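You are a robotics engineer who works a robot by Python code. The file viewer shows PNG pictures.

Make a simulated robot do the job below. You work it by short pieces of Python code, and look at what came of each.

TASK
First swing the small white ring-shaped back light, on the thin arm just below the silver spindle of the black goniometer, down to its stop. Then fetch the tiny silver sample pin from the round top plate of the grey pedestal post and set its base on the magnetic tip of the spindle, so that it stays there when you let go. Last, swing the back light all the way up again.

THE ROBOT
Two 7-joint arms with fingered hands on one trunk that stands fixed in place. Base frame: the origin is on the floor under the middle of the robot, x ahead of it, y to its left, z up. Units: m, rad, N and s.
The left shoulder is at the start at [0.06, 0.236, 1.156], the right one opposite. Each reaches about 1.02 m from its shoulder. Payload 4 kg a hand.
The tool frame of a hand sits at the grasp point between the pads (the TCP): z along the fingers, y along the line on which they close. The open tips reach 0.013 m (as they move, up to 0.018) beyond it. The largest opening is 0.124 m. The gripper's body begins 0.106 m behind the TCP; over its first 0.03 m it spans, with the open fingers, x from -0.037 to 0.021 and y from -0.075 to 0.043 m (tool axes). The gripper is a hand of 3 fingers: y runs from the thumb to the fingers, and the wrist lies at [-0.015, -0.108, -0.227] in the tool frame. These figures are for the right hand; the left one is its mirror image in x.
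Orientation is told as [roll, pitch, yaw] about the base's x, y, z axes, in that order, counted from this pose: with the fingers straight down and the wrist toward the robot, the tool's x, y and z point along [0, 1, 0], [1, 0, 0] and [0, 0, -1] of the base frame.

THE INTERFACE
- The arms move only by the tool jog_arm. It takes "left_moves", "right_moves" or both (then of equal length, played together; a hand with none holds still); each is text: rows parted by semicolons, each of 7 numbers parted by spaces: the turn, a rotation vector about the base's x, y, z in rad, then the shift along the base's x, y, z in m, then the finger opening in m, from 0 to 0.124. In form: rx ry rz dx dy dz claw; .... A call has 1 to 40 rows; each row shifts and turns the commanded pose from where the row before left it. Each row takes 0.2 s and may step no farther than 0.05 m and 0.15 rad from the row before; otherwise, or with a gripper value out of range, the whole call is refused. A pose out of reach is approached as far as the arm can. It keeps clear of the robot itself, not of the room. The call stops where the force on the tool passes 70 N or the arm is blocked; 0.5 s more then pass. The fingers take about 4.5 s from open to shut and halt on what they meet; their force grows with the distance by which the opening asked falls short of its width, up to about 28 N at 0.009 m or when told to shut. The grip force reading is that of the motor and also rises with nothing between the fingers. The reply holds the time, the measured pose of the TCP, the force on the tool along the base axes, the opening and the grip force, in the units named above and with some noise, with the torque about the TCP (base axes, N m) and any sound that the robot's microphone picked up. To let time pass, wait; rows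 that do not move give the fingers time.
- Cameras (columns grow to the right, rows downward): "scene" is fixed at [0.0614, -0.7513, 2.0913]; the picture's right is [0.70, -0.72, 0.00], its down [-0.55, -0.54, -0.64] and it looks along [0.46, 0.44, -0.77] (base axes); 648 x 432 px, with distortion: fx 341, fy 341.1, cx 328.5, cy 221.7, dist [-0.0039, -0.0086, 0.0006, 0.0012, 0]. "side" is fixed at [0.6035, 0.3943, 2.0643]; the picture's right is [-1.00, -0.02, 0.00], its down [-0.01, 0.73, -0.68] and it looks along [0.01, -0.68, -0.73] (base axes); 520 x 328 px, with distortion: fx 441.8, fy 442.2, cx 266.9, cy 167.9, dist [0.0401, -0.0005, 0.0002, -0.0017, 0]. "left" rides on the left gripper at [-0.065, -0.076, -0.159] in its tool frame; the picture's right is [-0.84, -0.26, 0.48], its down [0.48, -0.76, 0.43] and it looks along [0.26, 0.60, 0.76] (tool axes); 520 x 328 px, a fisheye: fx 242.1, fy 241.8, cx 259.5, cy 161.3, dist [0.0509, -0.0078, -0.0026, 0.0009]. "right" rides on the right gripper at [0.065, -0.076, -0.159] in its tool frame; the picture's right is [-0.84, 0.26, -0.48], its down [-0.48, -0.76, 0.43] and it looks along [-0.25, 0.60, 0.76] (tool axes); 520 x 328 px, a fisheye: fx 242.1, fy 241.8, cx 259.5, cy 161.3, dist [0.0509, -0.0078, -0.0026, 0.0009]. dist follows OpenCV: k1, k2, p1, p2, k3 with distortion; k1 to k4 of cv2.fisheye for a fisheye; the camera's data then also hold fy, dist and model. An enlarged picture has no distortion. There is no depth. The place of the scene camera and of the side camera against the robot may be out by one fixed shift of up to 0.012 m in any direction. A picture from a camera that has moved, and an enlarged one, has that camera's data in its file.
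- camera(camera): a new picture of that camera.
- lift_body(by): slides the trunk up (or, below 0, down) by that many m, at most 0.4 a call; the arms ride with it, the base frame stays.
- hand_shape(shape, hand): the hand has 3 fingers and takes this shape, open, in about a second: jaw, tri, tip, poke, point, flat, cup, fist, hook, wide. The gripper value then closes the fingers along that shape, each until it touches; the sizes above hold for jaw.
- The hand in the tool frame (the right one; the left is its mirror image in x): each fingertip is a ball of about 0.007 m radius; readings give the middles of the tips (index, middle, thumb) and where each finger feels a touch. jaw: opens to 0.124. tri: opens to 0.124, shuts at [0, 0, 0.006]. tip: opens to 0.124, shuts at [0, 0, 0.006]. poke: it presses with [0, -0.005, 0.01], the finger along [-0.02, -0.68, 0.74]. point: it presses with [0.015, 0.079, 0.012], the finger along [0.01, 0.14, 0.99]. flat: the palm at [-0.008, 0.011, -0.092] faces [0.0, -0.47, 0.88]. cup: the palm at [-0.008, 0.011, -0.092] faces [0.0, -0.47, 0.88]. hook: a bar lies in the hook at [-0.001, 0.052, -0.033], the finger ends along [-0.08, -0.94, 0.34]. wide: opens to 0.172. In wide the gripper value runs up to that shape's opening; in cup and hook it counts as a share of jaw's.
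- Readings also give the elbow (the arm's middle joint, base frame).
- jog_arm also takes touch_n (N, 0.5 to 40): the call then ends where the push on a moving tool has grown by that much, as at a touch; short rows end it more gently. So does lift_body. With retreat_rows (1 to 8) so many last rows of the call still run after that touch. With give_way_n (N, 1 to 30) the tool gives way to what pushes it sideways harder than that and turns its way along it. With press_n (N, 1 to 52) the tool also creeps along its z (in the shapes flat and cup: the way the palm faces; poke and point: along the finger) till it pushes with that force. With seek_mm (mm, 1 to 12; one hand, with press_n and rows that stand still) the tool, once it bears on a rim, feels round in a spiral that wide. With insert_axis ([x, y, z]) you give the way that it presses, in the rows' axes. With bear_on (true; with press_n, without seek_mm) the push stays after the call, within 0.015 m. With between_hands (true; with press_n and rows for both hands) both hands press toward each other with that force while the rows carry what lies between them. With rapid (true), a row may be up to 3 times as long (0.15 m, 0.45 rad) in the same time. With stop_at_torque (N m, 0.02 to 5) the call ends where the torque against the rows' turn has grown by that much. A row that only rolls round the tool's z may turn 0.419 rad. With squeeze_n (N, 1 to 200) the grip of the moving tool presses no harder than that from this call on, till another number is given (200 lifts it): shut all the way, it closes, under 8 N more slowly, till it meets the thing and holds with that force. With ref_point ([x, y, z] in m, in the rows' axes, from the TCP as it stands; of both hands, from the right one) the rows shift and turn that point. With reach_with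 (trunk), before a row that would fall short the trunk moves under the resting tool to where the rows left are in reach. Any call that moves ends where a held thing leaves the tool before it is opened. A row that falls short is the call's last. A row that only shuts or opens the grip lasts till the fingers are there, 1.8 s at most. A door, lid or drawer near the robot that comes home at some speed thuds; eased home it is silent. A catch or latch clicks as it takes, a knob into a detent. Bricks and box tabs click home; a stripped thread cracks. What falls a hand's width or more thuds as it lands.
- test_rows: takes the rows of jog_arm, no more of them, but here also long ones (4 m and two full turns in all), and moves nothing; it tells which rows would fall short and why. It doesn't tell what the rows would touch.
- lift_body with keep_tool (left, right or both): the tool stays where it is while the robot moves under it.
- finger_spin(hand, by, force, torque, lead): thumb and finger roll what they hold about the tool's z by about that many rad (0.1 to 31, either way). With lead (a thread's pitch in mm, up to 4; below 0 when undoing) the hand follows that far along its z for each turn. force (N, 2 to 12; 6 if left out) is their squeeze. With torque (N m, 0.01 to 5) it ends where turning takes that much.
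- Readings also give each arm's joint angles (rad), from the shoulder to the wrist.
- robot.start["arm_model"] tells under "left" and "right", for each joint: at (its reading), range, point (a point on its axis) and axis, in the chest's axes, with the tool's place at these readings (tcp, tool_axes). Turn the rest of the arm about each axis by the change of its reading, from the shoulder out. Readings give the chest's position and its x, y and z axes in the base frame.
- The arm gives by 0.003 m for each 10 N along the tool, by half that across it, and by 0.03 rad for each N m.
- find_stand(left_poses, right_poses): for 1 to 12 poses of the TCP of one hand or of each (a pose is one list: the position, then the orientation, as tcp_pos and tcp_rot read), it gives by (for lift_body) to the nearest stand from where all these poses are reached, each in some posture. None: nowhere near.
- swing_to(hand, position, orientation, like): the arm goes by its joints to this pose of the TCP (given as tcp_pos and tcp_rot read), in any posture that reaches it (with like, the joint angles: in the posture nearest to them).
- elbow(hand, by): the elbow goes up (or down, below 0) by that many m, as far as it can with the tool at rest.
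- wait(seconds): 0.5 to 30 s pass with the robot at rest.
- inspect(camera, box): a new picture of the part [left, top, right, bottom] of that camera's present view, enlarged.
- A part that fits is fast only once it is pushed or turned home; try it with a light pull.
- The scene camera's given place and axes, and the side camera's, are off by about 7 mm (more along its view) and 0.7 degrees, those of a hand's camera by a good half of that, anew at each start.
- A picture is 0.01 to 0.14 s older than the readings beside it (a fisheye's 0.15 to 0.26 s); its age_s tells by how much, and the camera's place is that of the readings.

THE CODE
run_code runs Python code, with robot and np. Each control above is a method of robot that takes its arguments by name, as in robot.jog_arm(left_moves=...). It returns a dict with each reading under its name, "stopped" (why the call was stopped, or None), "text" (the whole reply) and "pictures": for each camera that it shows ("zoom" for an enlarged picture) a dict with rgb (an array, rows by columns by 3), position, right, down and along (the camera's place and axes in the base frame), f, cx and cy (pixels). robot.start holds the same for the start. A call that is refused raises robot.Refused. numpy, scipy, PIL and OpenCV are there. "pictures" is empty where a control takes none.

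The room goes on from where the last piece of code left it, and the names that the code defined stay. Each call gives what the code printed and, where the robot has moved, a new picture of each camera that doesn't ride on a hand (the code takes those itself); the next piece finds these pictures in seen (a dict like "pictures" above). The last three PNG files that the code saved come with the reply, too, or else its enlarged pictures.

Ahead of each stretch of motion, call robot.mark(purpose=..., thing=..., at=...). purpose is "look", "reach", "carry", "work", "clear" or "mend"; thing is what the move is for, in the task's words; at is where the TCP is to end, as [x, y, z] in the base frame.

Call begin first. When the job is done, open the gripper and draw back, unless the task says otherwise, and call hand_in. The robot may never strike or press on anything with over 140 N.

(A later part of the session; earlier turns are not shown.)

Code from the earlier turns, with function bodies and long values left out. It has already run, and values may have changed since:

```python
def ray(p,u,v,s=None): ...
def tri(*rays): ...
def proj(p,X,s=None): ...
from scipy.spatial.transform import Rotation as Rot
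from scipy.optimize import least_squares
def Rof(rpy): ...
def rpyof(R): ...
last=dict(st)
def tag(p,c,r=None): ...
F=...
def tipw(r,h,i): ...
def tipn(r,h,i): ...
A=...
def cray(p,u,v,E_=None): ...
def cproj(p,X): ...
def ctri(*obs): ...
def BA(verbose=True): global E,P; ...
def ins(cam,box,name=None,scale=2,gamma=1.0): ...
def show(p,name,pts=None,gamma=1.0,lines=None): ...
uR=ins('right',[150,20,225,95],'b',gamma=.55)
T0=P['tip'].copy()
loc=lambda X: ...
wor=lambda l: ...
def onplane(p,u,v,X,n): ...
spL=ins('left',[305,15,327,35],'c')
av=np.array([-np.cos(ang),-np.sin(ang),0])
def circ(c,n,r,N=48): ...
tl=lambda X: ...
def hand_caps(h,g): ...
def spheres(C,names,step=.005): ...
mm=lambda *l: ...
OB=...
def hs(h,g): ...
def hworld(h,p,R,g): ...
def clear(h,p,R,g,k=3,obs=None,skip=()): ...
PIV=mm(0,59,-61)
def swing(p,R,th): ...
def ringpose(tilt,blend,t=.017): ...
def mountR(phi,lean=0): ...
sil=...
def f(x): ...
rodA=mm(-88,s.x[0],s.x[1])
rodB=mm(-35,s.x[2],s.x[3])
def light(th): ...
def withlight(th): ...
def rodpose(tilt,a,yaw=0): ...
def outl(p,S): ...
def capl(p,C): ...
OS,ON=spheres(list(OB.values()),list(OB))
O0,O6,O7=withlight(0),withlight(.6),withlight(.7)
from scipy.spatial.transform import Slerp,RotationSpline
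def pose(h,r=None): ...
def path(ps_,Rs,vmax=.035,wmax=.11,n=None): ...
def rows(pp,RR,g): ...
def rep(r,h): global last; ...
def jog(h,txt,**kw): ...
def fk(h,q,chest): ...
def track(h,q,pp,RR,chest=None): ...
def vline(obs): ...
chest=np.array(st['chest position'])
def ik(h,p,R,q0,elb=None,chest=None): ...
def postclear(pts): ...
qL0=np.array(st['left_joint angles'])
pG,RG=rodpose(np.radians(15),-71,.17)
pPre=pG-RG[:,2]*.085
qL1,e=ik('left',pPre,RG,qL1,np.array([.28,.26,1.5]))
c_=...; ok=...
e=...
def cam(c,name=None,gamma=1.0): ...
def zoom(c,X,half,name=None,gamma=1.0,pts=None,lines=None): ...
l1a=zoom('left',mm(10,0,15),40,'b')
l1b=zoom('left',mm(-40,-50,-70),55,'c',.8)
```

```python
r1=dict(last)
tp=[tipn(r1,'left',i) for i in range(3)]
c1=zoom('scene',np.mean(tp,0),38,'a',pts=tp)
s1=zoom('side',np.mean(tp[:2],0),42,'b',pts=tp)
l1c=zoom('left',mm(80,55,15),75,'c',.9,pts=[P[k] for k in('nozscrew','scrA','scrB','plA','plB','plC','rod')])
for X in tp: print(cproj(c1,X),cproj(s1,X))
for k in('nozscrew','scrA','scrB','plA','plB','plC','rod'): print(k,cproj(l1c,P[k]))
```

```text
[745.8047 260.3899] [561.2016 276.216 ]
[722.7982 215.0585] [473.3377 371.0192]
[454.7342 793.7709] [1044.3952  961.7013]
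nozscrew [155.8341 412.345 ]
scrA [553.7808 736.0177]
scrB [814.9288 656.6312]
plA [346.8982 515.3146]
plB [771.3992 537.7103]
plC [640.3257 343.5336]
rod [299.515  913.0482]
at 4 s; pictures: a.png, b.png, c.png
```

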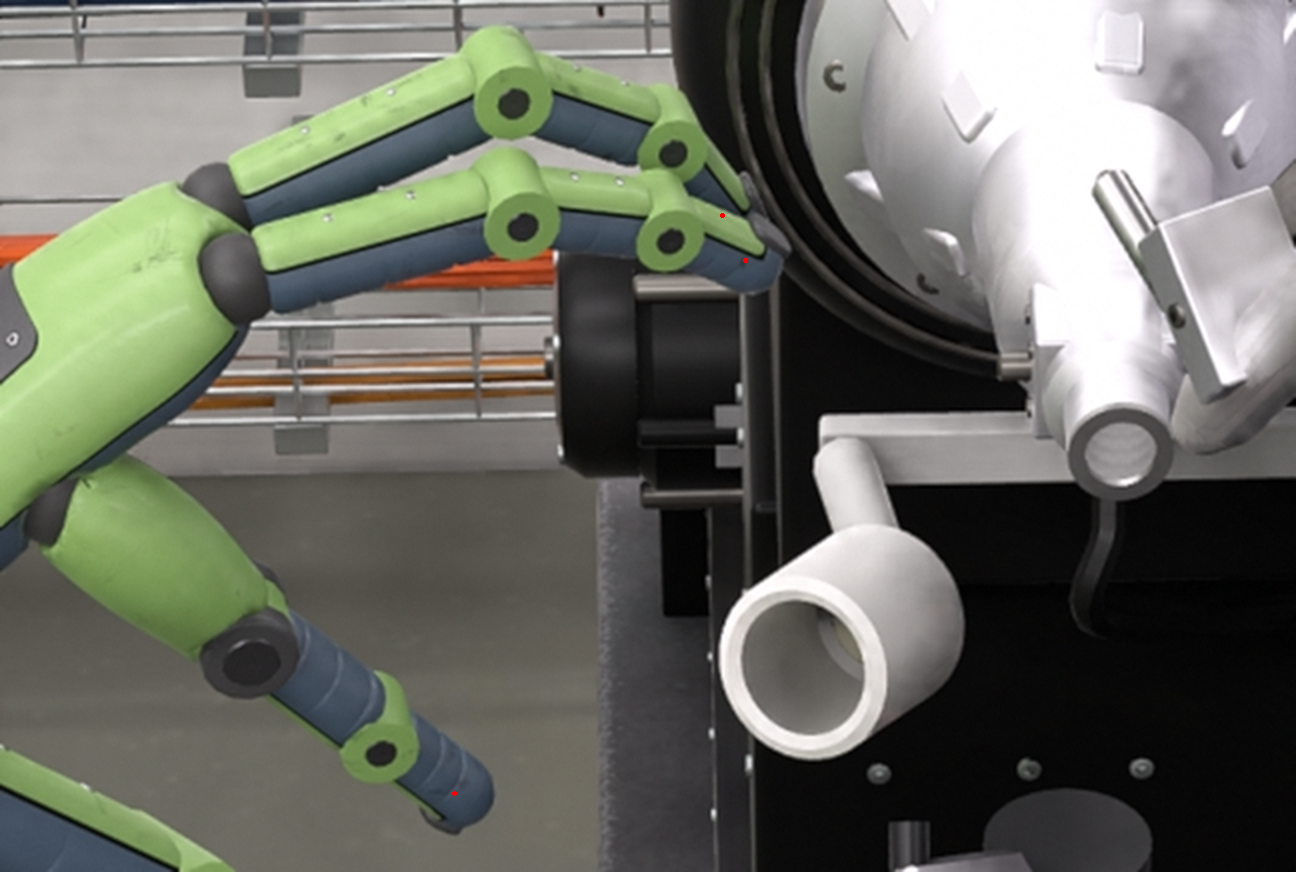

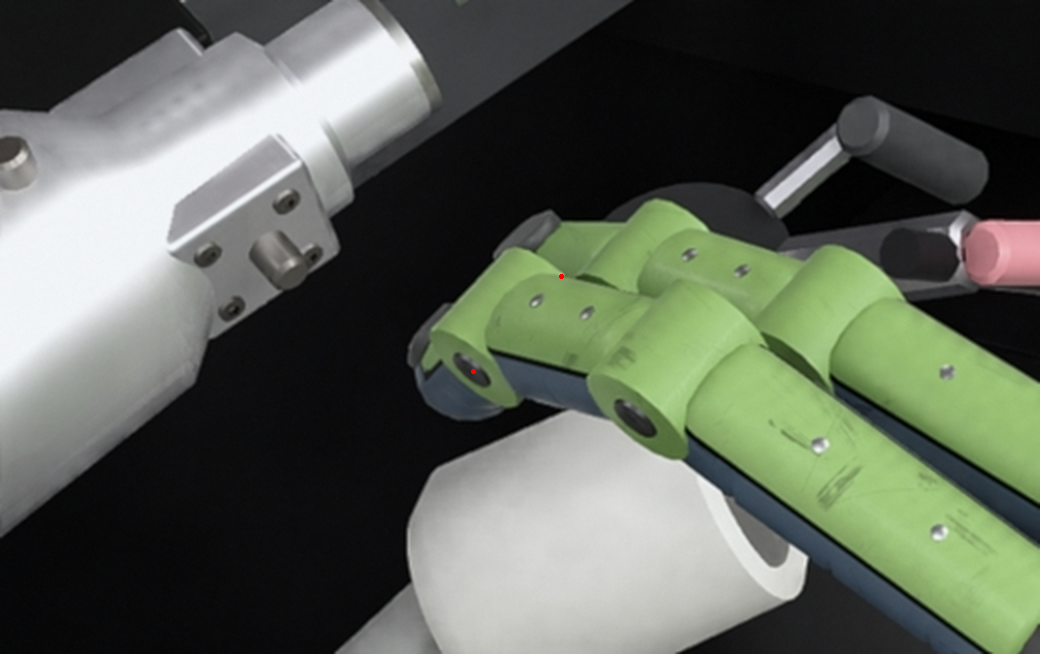

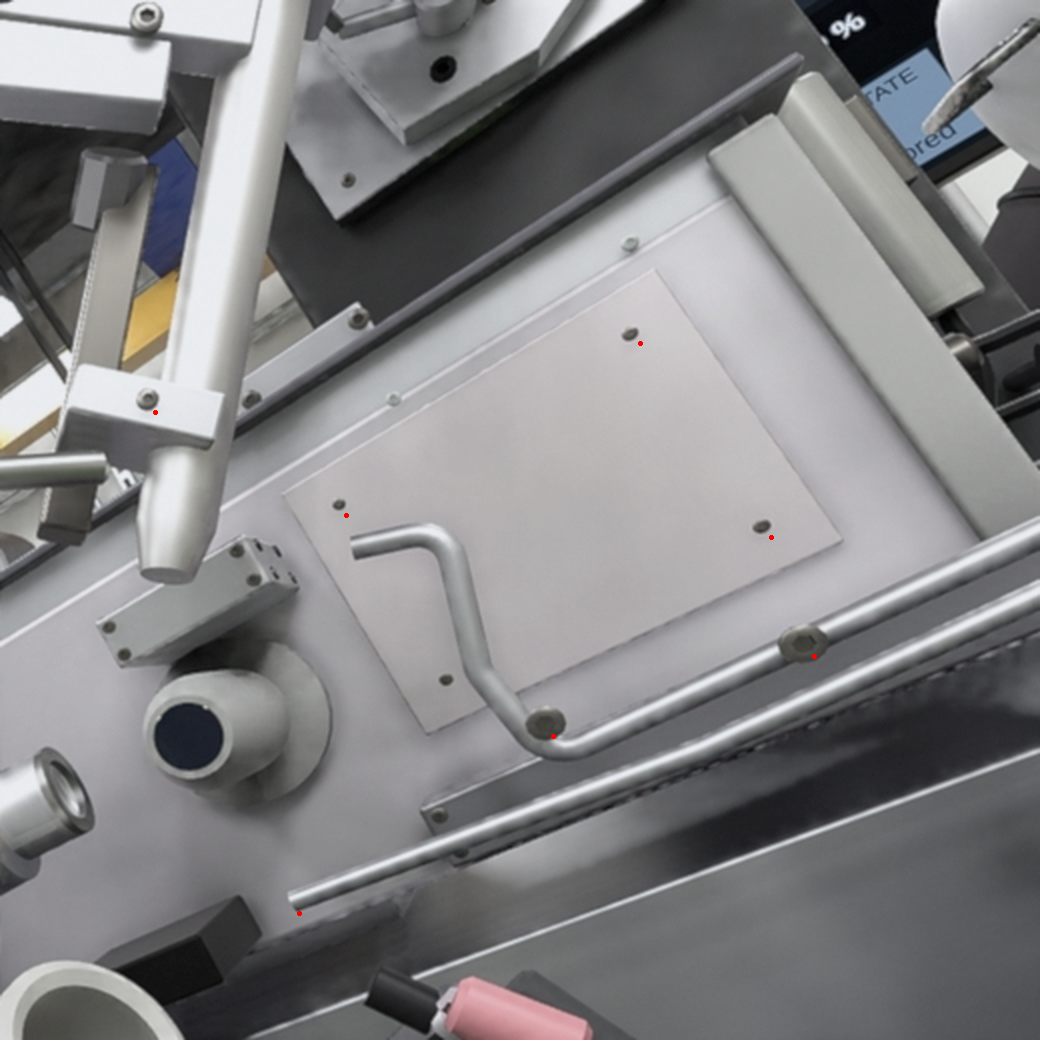

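```python
for k,o in {'tip':(l1a,466,681),'stud':(l1a,82,867),'lens':(l1a,767,551),'ring':(l1b,641,195),'block':(l1b,786,863),'nozscrew':(l1c,146,398),'scrA':(l1c,544,721),'scrB':(l1c,803,643),'plA':(l1c,338,504),'plB':(l1c,761,526),'plC':(l1c,629,333),'rod':(l1c,291,901)}.items(): F[k].append(o)
F['stud'].append((s1,292,275))
F['q1']=[(l1a,116,768),(s1,287,201),(spL,256,637),(uR,769,38)]
F['q2']=[(l1a,12,825),(s1,208,255),(spL,168,653)]
F['q3']=[(l1a,75,957),(s1,231,308),(spL,203,747)]
A+=[(c1,750,260,tp[0]),(c1,459,795,tp[2]),(s1,465,372,tp[1])]
Pold=dict(P);Pextra={k:v for k,v in P.items() if k not in F}
BA();P.update(Pextra)
for k in('tip','ring','stud','block','nozscrew','rod','pin'): print(k,(P[k]-Pold[k])*1000)
```

```text
scene [ 0.0023  0.0057 -0.0052 -0.0062 -0.005  -0.0018]
side [ 0.0054 -0.0005 -0.0017 -0.0056 -0.0061 -0.0068]
left [-0.0053  0.0021 -0.006   0.0028  0.0029  0.0004]
right [-0.0021 -0.0052 -0.     -0.0003  0.0054  0.0053]
tip [ 0.8492 -0.0812  1.4003] [0.0009 0.0005 0.0006] [0.2, 0.4, 0.2, 0.1]
ring [ 0.7995 -0.0384  1.3525] [0.0008 0.0005 0.0006] [0.5, 0.7, 0.4, 0.4, 0.3]
block [ 0.8496 -0.0336  1.2632] [0.0013 0.0007 0.0011] [1.0, 0.7, 0.8, 0.3]
rod [ 0.8611 -0.1252  1.3535] [0.0009 0.0006 0.0007] [0.3, 0.2, 0.4, 0.4, 0.0]
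screw [ 0.8882 -0.0419  1.4284] [0.0011 0.0007 0.0009] [0.3, 0.1, 0.3]
stud [ 0.8557 -0.0419  1.4001] [0.0008 0.0005 0.0006] [0.1, 0.6, 0.4, 0.9, 0.1, 0.5]
lens [ 0.8713 -0.1289  1.4005] [0.0008 0.0006 0.0006] [0.1, 0.4, 0.3, 0.3, 0.0]
post [ 0.824  -0.0928  1.3223] [0.0009 0.0006 0.0009] [0.1, 1.1, 0.4, 0.1]
pin [ 0.3809 -0.6532  1.0374] [0.0014 0.002  0.0028] [0.0, 0.3, 0.3]
h1 [ 0.3728 -0.7005  1.0358] [0.0016 0.0025 0.0034] [0.3, 0.4, 0.2]
h2 [ 0.3204 -0.7309  1.0358] [0.0016 0.0027 0.0036] [0.3, 0.6, 0.3]
h3 [ 0.2599 -0.7309  1.036 ] [0.0016 0.0027 0.0037] [0.2, 0.6, 0.3]
nozscrew [ 0.8126 -0.1248  1.4681] [0.0007 0.0006 0.0006] [0.2, 0.1, 0.7, 0.3, 0.7]
scrA [ 0.8257 -0.1824  1.3666] [0.0009 0.0007 0.0007] [0.7, 0.2, 0.3, 0.3, 0.4]
scrB [ 0.7923 -0.2158  1.36  ] [0.0009 0.0009 0.0008] [0.1, 0.5, 0.3, 0.1]
scrC [ 0.7497 -0.259   1.3616] [0.0011 0.001  0.0012] [0.3, 0.2, 0.4]
plA [ 0.881  -0.2146  1.4432] [0.001  0.0009 0.0008] [0.3, 0.4, 0.3, 0.4]
plB [ 0.8261 -0.2698  1.3849] [0.001  0.001  0.0008] [0.2, 0.2, 0.4, 0.2]
plC [ 0.8256 -0.2696  1.4435] [0.0012 0.001  0.0008] [0.4, 0.4, 0.4]
scr1 [ 0.4354 -0.3744  0.9388] [0.0018 0.0022 0.0055] [1.9, 0.2, 1.5]
scr2 [ 0.5329 -0.4721  0.9386] [0.0024 0.0129 0.0171] [0.2, 0.0]
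bolt1 [ 0.076  -0.6156  0.0505] [0.0192 0.0377 0.0761] [0.1, 0.0]
bolt2 [ 0.5096 -0.6231  0.0297] [0.0048 0.0294 0.0604] [1.3, 0.2]
corner [ 0.0253 -0.6184  0.0388] [0.0224 0.04   0.081 ] [1.7, 0.1]
redtop [ 0.7153 -0.1189  1.1816] [0.0017 0.001  0.0021] [0.0, 0.0, 0.1]
yel [ 0.6807 -0.1675  1.2435] [0.0011 0.0009 0.0015] [0.1, 0.2, 0.1]
q1 [ 0.8563 -0.0493  1.4072] [0.0008 0.0005 0.0006] [0.0, 0.1, 0.1, 0.4]
q2 [ 0.8653 -0.0403  1.4071] [0.0009 0.0005 0.0006] [0.2, 0.2, 0.1]
q3 [ 0.8654 -0.0401  1.3933] [0.0009 0.0005 0.0006] [0.1, 0.1, 0.2]
[0.6, 0.7, 0.4, 0.4, 0.3, 1.6, 0.4, 0.5, 0.9, 0.4, 0.0, 0.4, 0.9, 1.5, 1.4, 1.6, 1.5, 1.0]
tip [-2.2186  0.4161  3.1594]
ring [-1.3498  0.3079  2.6077]
stud [-2.0318  0.6782  2.7465]
block [-1.7216  0.2709  3.8405]
nozscrew [-1.9804  0.8602  2.8861]
rod [-1.8582  0.6129  3.4048]
pin [2.0574 2.2    6.3697]
at 4 s; pictures: none, as the robot has not moved
```

```python
def shiftmodel():
    global T0,OS,PIV,rodA,rodB,OB,O0,O6
    d=P['tip']-T0;T0=P['tip'].copy();OS[:,:3]+=d;PIV=PIV+d;rodA=rodA+d;rodB=rodB+d
    OB={k:(a+d,b+d,r) for k,(a,b,r) in OB.items()};O0,O6=withlight(0),withlight(.6)
shiftmodel()
sil+=[(l1b,215,386),(l1b,345,337),(l1b,235,492),(l1b,395,435)]
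def f(x):
    A_=mm(-88,x[0],x[1]);B_=mm(-35,x[2],x[3]);n=(B_-A_)/np.linalg.norm(B_-A_);r=[]
    for a in sil:
        o,d=cray(*a);m=np.cross(d,n);m/=np.linalg.norm(m);r.append(abs((A_-o)@m)*1000-x[4])
    return np.array(r)
s=least_squares(f,[-56,-60,-50,-60,6]);print(s.x,s.fun)
rodA=mm(-88,s.x[0],s.x[1]);rodB=mm(-35,s.x[2],s.x[3]);rodr=s.x[4]/1000
pG,RG=rodpose(np.radians(15),-71,.17)
p0,Rs0=pose('left')
pN=pG-RG[:,2]*.022
pp,RR=path([p0,mm(-48,-103,-42),pN],[Rs0,Slerp([0,1],Rot.from_matrix([Rs0,RG]))(.65).as_matrix(),RG],n=17)
gg=np.maximum(.032,.124-.0056*np.arange(1,18))
cl=[clear('left',p,R,g+.01,1,O0)[0] for p,R,g in zip(pp[1:],RR[1:],gg)];print(cl,loc(pN))
if min(cl)[0]>8:
    r=jog('left',rows(pp,RR,.032))
    r2=dict(last)
    tp=[tipw(r2,'left',i) for i in range(3)]
    l2=zoom('left',pG,60,'a',.8,pts=tp+[pG+RG[:,2]*.007],lines=[[rodA,rodB]])
    c2=zoom('scene',pG-RG[:,2]*.03,38,'b',.8,pts=tp+[pG+RG[:,2]*.007])
    s2=zoom('side',pG,50,'c',.8,pts=tp+[pG+RG[:,2]*.007])
```

```text
[-54.1487 -61.101  -45.5951 -61.4904   7.0061] [ 0.0449 -0.0333 -0.2129  0.3625 -0.3035 -0.2147  0.1427 -0.0527 -0.1149
  0.039  -0.0984  0.1105  0.6091 -0.3816  0.2093  0.5235  0.0481 -0.2742
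 -0.3345 -0.0689]
[(53, 'i3', 'stud'), (52, 'i3', 'stud'), (50, 'i3', 'stud'), (49, 'i3', 'stud'), (48, 'i3', 'stud'), (47, 'i3', 'ring'), (45, 'i3', 'ring'), (43, 'i3', 'ring'), (40, 'i3', 'ring'), (37, 'i3', 'ring'), (34, 'i3', 'ring'), (30, 'i3', 'ring'), (26, 'i3', 'ring'), (22, 'i3', 'ring'), (19, 'i3', 'ring'), (17, 'i3', 'ring'), (16, 'i3', 'ring')] [-0.0617 -0.0779 -0.054 ]
t 8.7 stopped None
left {'tcp_pos': [0.837, 0.019, 1.3475], 'tcp_rot': [0.192, -1.309, -0.646], 'contact_force': [-0.3, 0.2, 0.1], 'moment': [-0.02, 0.04, -0.03], 'finger_gap': 0.0311, 'grip_force': 0.1, 'shape': 'jaw', 'fingertips': [[-0.0077, 0.0228, 0.0046], [0.0083, 0.0226, 0.0048], [-0.0004, -0.0227, 0.0078]], 'joint angles': [-0.438, 0.628, -0.283, 1.621, -0.386, -0.977, 0.101], 'elbow': [0.3045, 0.241, 1.4738]} loc [-62.2 -79.5 -52.8]
{"left joints allow a turn about the tool's z of": [5.411, -6.283], 'trunk travel left (down, up)': [-0.519, 0.071], 'chest position': [0.0018, -0.0003, 1.156]}
at 9 s; pictures: scene, side, a.png, b.png, c.png
```

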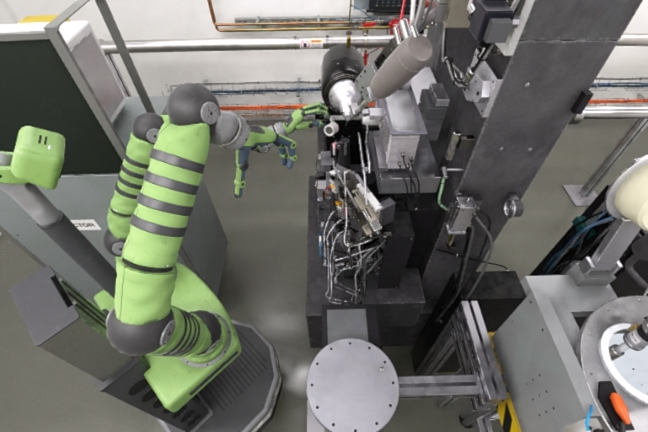

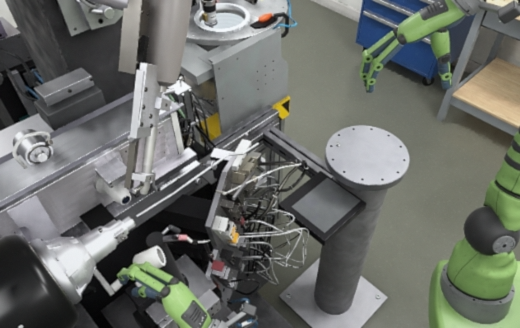

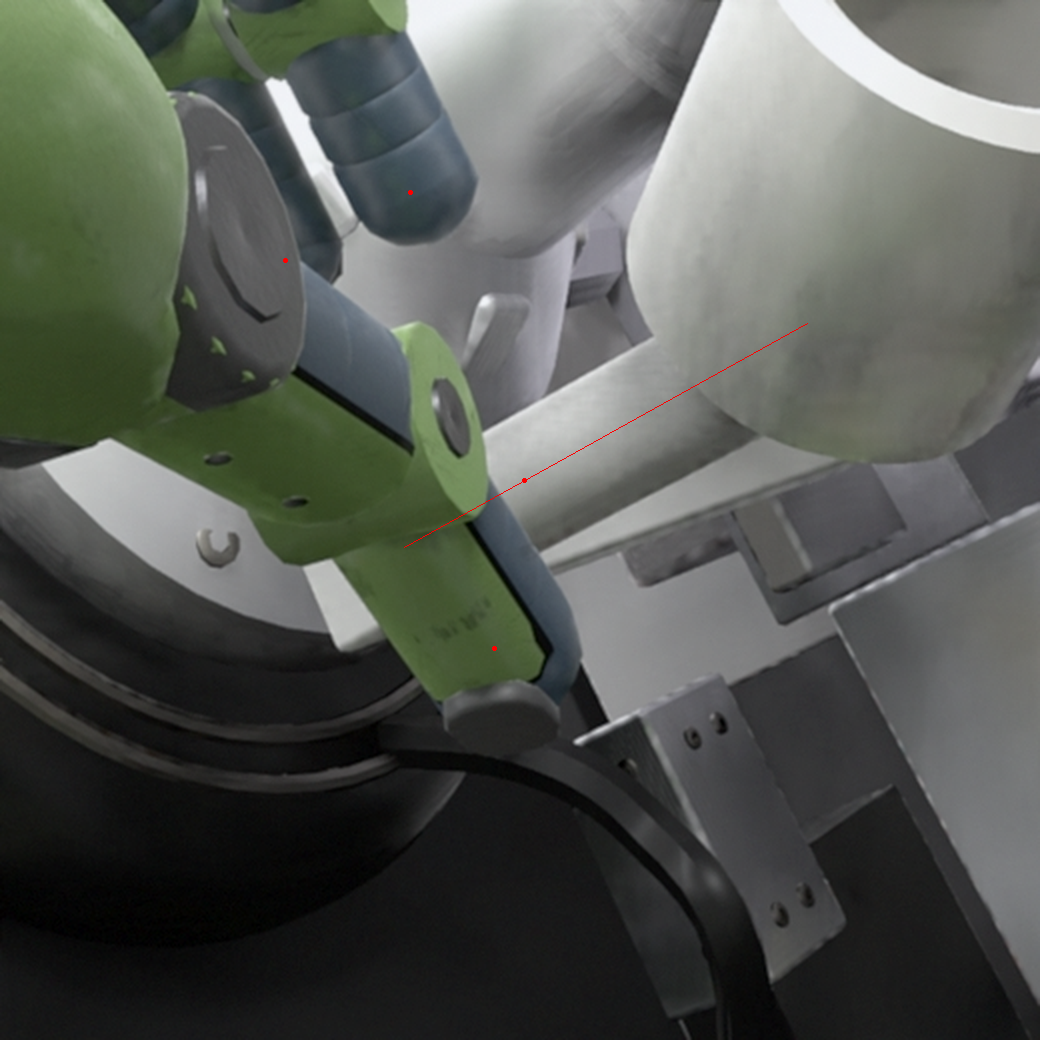

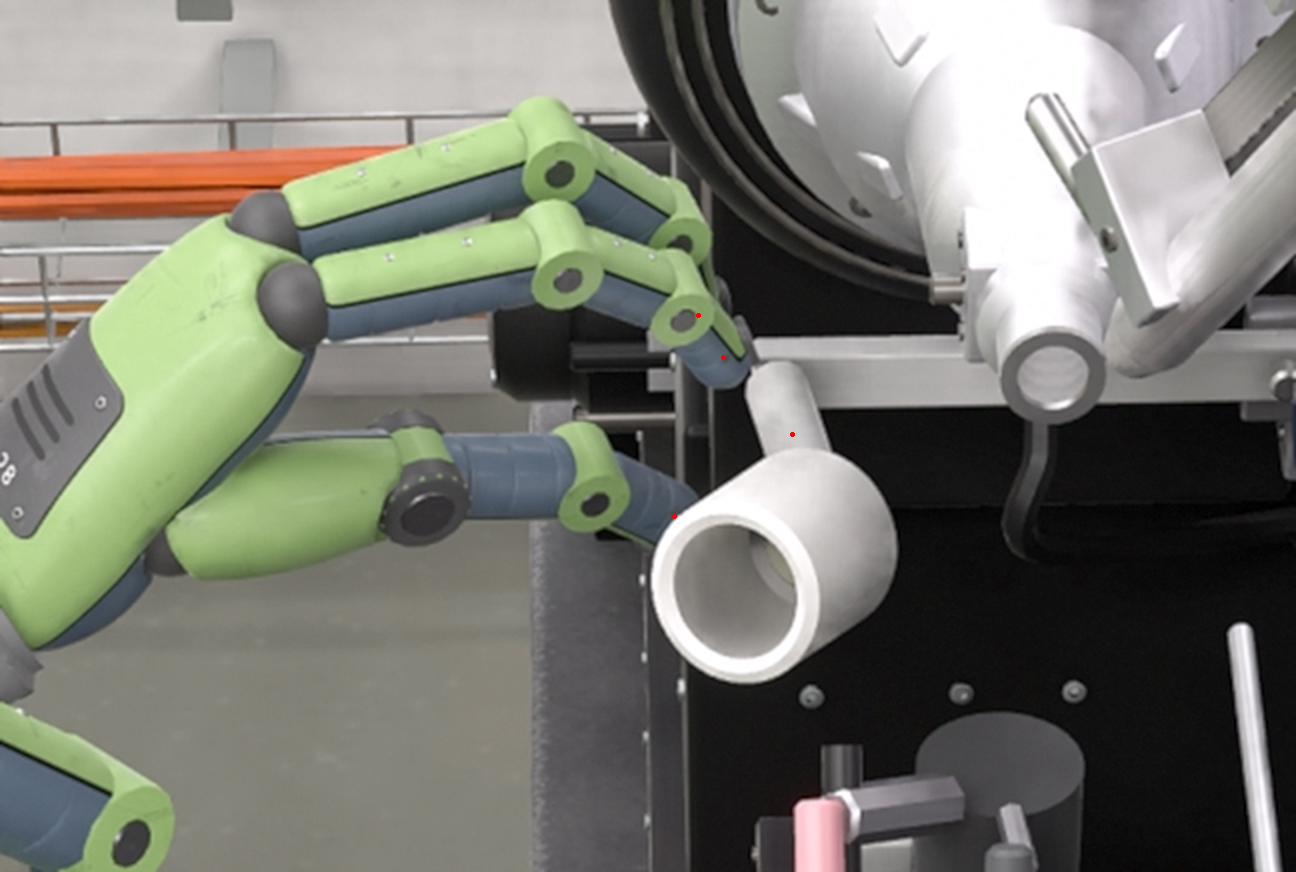

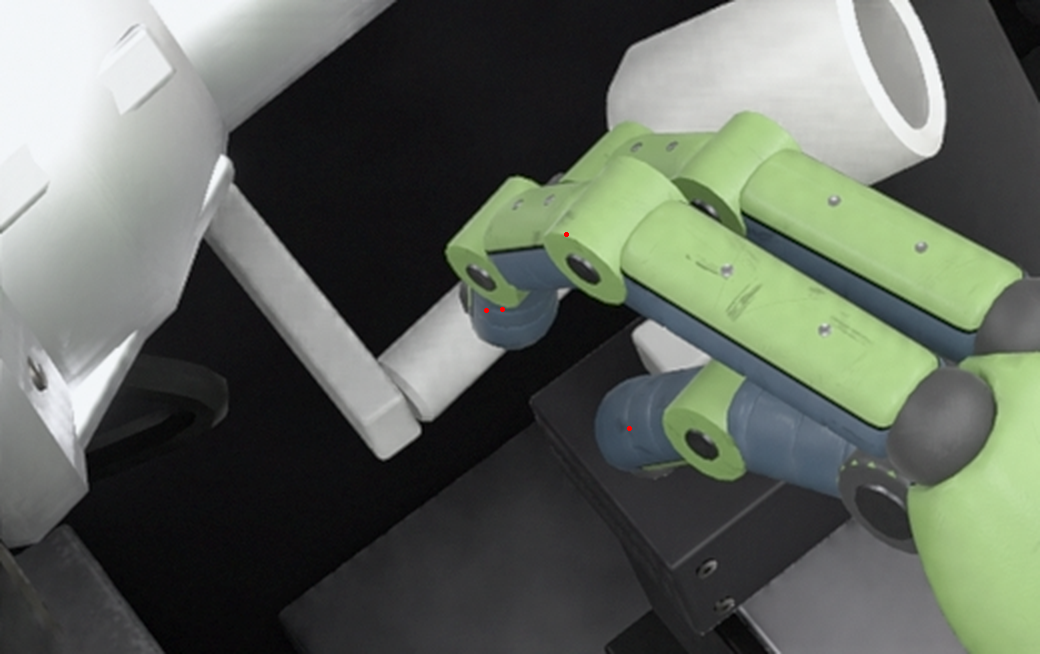

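```python
cG=pG+RG[:,2]*.007
p0,Rs0=pose('left')
pG2=cG-Rs0[:,2]*.0035
print(clear('left',pG2,Rs0,.028,3,O0,('stem',)))
robot.mark(purpose='reach',thing='back light',at=pG2.tolist())
pp,RR=path([p0,pG2],[Rs0,Rs0],n=6)
r=jog('left',rows(pp,RR,.026),touch_n=4)
if not r['stopped']:
    r=jog('left','0 0 0 0 0 0 0; 0 0 0 0 0 0 0; 0 0 0 0 0 0 0',squeeze_n=8)
print(r['text'])
tp=[tipw(r,'left',i) for i in range(3)]
l3=zoom('left',pG,60,'a',.8,pts=tp)
c3=zoom('scene',pG-RG[:,2]*.03,30,'b',.8,pts=tp)
s3=zoom('side',pG-RG[:,2]*.02,50,'c',.8,pts=tp)
r3=dict(r)
```

```text
[(6, 'm3', 'lbar'), (7, 'm2', 'sp4'), (14, 'm2', 'gon')]
t 10.3 stopped None
left {'tcp_pos': [0.86, 0.0055, 1.3395], 'tcp_rot': [0.191, -1.31, -0.647], 'contact_force': [0.1, 0.5, 0.1], 'moment': [-0.01, -0.01, -0.02], 'finger_gap': 0.028, 'grip_force': 0.0, 'shape': 'jaw', 'fingertips': [[-0.0081, 0.0201, 0.0052], [0.0096, 0.0205, 0.0044], [0.0003, -0.0207, 0.0083]], 'joint angles': [-0.428, 0.696, -0.274, 1.527, -0.379, -0.953, 0.112], 'elbow': [0.3214, 0.2307, 1.4572]} loc [-68.9 -53.7 -60.8]
{"left joints allow a turn about the tool's z of": [5.585, -6.283], 'trunk travel left (down, up)': [-0.519, 0.071], 'chest position': [0.002, -0.0004, 1.1559]}
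t 12.1 stopped None
left {'tcp_pos': [0.8597, 0.0051, 1.3394], 'tcp_rot': [0.191, -1.31, -0.647], 'contact_force': [-0.5, -0.4, -0.8], 'mean force': [-0.34, 0.11, -0.23], 'moment': [0.0, 0.02, 0.03], 'finger_gap': 0.0118, 'grip_force': 8.4, 'shape': 'jaw', 'fingertips': [[-0.0082, 0.0092, 0.0051], [0.009, 0.01, 0.0056], [-0.0002, -0.017, 0.0073]], 'touch': [[-0.0075, 0.004, 0.0047], [0.0095, 0.0047, 0.0063], [-0.0012, -0.009, 0.0019]], 'joint angles': [-0.429, 0.696, -0.272, 1.529, -0.377, -0.953, 0.112], 'elbow': [0.3214, 0.2307, 1.4572]} loc [-68.5 -53.6 -60.9]
{"left joints allow a turn about the tool's z of": [5.585, -6.283], 'trunk travel left (down, up)': [-0.519, 0.071], 'chest position': [0.0019, -0.0004, 1.1559]}
t: 12.1
left_tcp_pos: [0.8597, 0.0051, 1.3394]
left_tcp_rot: [0.191, -1.31, -0.647]
left_contact_force: [-0.5, -0.4, -0.8]
left_mean force: [-0.34, 0.11, -0.23]
left_moment: [0.0, 0.02, 0.03]
left_finger_gap: 0.0118
left_grip_force: 8.4
left_shape: jaw
left_fingertips: [[-0.0082, 0.0092, 0.0051], [0.009, 0.01, 0.0056], [-0.0002, -0.017, 0.0073]]
left_touch: [[-0.0075, 0.004, 0.0047], [0.0095, 0.0047, 0.0063], [-0.0012, -0.009, 0.0019]]
left_joint angles: [-0.429, 0.696, -0.272, 1.529, -0.377, -0.953, 0.112]
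left_elbow: [0.3214, 0.2307, 1.4572]
right_tcp_pos: [0.3536, -0.2654, 1.5708]
right_tcp_rot: [0.0, 0.002, 0.0]
right_contact_force: [0.3, -1.3, -0.1]
right_mean force: [-0.01, 0.04, 0.1]
right_moment: [0.02, 0.02, -0.01]
right_finger_gap: 0.1238
right_grip_force: 0.0
right_shape: jaw
right_fingertips: [[0.0077, 0.0682, 0.0048], [-0.0082, 0.0686, 0.005], [-0.001, -0.068, 0.0023]]
right_joint angles: [-0.073, -0.251, 0.445, 1.257, -0.466, 1.648, 0.264]
right_elbow: [-0.0034, -0.3597, 1.5289]
left joints allow a turn about the tool's z of: [5.585, -6.283]
trunk travel left (down, up): [-0.519, 0.071]
chest position: [0.0019, -0.0004, 1.1559]
chest axes: [[1.0, 0.0, -0.0014], [0.0, 1.0, 0.0005], [0.0014, -0.0005, 1.0]]
at 12 s; pictures: scene, side, a.png, b.png, c.png
```

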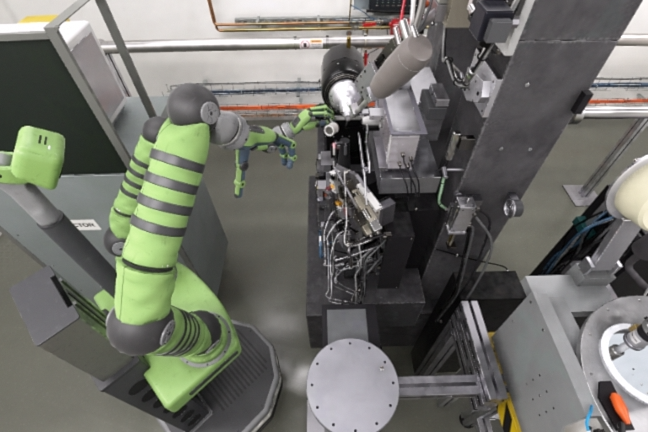

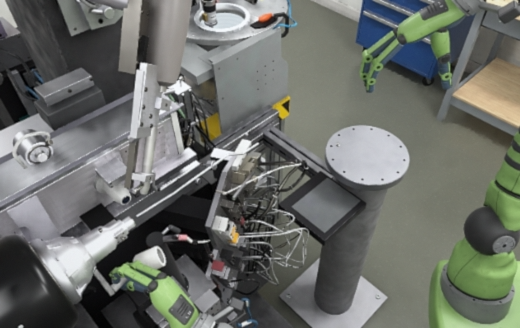

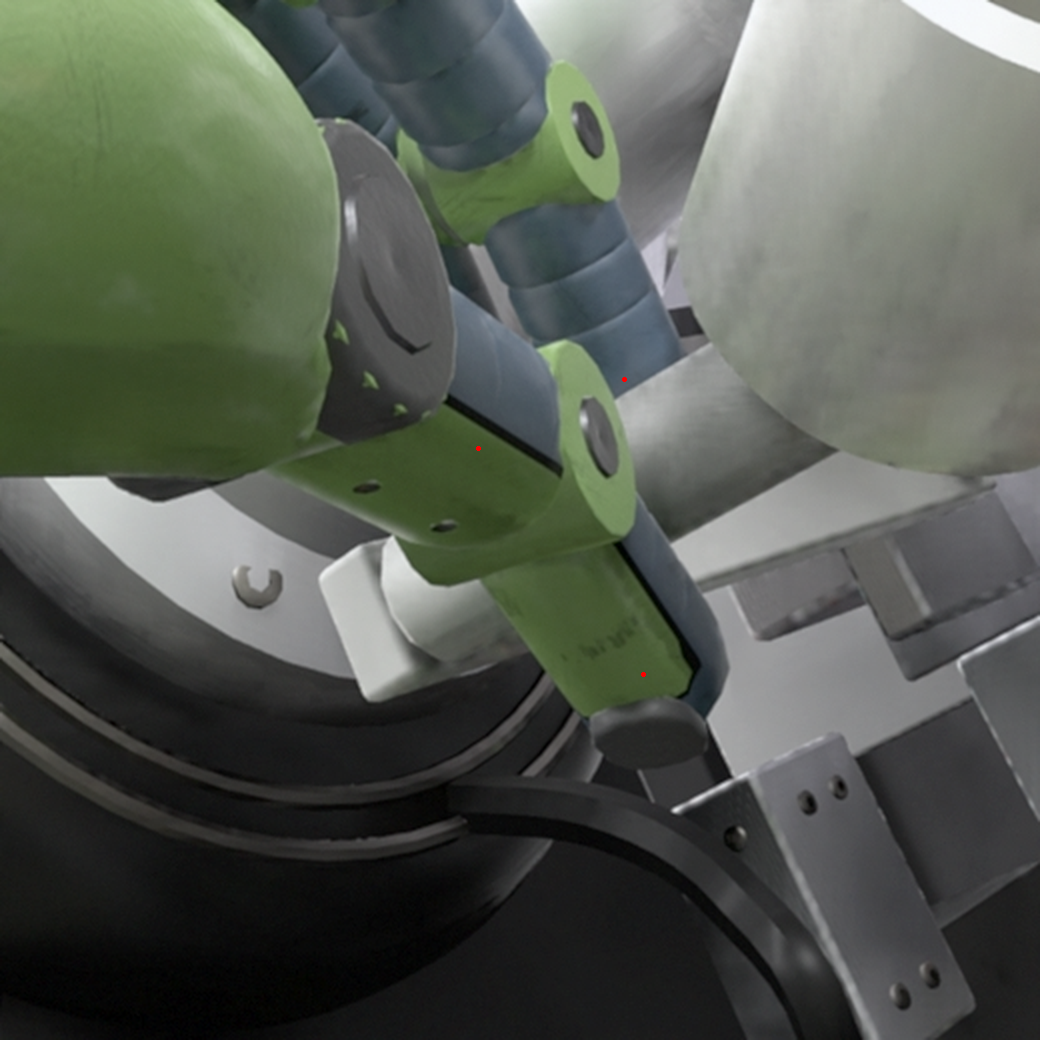

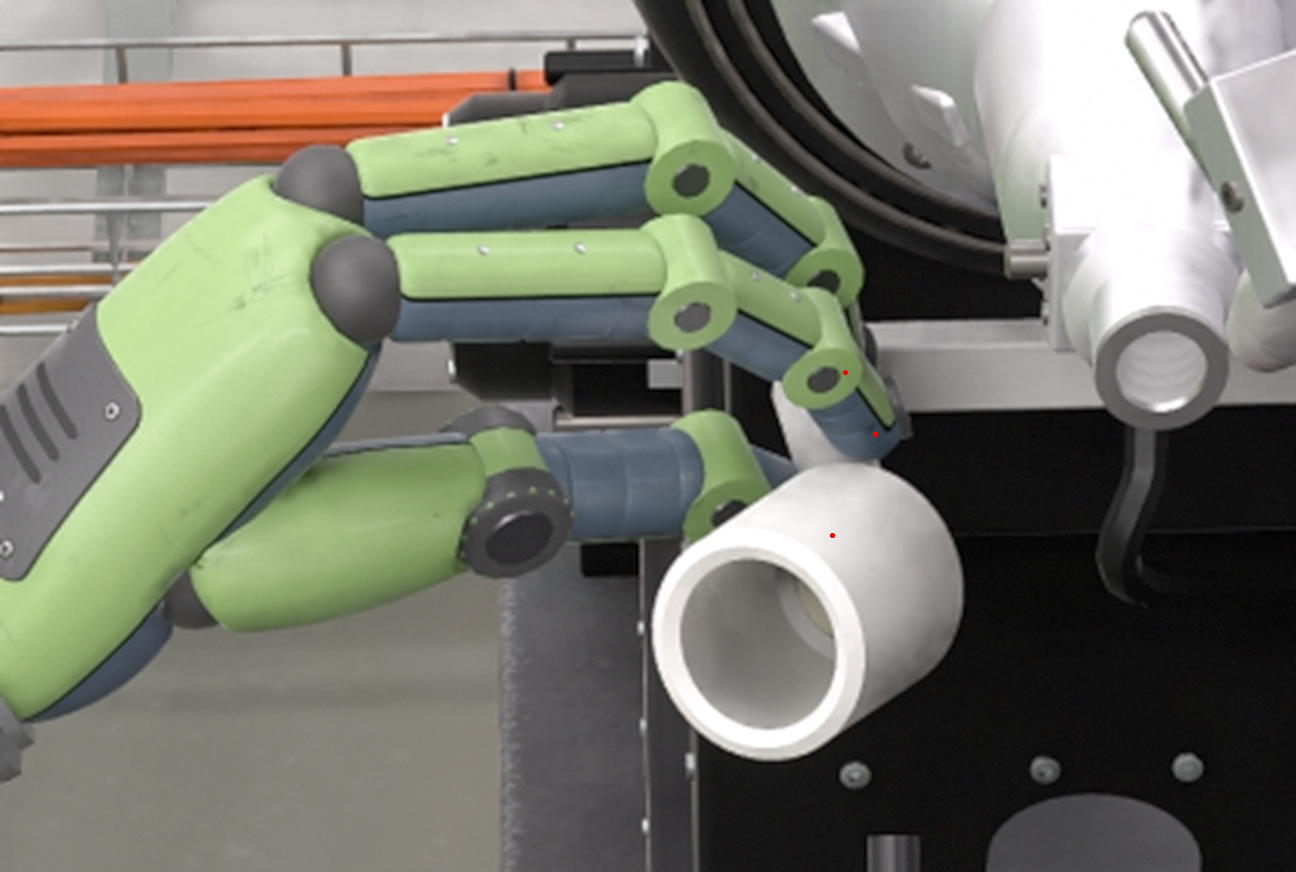

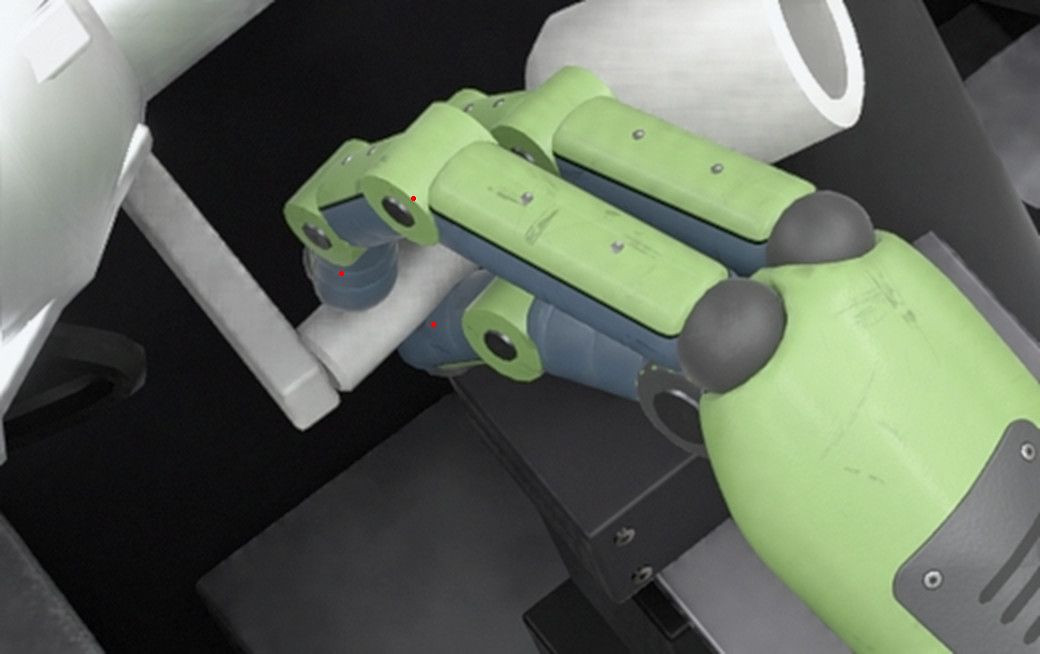

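```python
ct=np.array([0,-.0025,.004])
def theta(c):
    l=loc(c)-loc(PIV);l0=loc(cG)-loc(PIV);return np.arctan2(-l[2],-l[1])-np.arctan2(-l0[2],-l0[1])
def arc(ths,frac=.3):
    p0,R0_=pose('left');c=p0+R0_@ct;t0=theta(c);pp=[p0];RR=[R0_]
    for t in ths:
        R=swing(c,R0_,(t-t0)*frac)[1];pp.append(swing(c,R0_,t-t0)[0]-R@ct);RR.append(R)
    return np.array(pp),np.array(RR)
p0,Rs0=pose('left');t0=theta(p0+Rs0@ct);print(t0)
ths=np.r_[t0+np.cumsum([.015,.03]+[.04]*8)];ths=np.r_[ths,np.arange(ths[-1]+.02,.66,.015)]
pp,RR=arc(ths);print(len(ths),clear('left',pp[-1],RR[-1],.014,3))
robot.mark(purpose='work',thing='back light',at=pp[-1].tolist())
r=jog('left',rows(pp,RR,0),touch_n=5)
p0,Rs0=pose('left');print('theta',theta(p0+Rs0@ct))
c4=zoom('scene',mm(-50,-20,-90),36,'a',.6)
s4=zoom('side',p0,55,'b',.6)
l4=zoom('left',p0+av*.03,70,'c',.6)
```

```text
0.028195083070260325
27 [(7, 't2', 'block'), (8, 't2', 'box1'), (13, 't3', 'box2')]
t 16.0 stopped stopped in row 17 (left hand): the force on the tool changed by as much as was asked; the commanded pose now lies on the row's line, as far along as the tool got
left {'tcp_pos': [0.8665, -0.0023, 1.2918], 'tcp_rot': [0.066, -1.443, -0.516], 'contact_force': [-1.0, 0.8, -0.2], 'moment': [-0.05, 0.0, 0.01], 'finger_gap': 0.0118, 'grip_force': 7.8, 'shape': 'jaw', 'fingertips': [[-0.0067, 0.0087, 0.0048], [0.0082, 0.0077, 0.0042], [0.001, -0.0166, 0.0078]], 'touch': [[-0.0081, 0.0039, 0.0051], [0.0077, 0.0026, 0.0058], [0.0004, -0.0098, 0.0044]], 'joint angles': [-0.375, 0.829, -0.239, 1.522, -0.314, -1.204, 0.079], 'elbow': [0.3594, 0.2176, 1.4207]} loc [ -68.   -43.5 -108.5]
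{"left joints allow a turn about the tool's z of": [6.283, -6.283], 'trunk travel left (down, up)': [-0.52, 0.07], 'chest position': [0.002, -0.0003, 1.1559], 'stopped in row 17 (left hand)': "the force on the tool changed by as much as was asked; the commanded pose now lies on the row's line, as far along as the tool got"}
theta 0.469023839515171
at 16 s; pictures: scene, side, a.png, b.png, c.png
```

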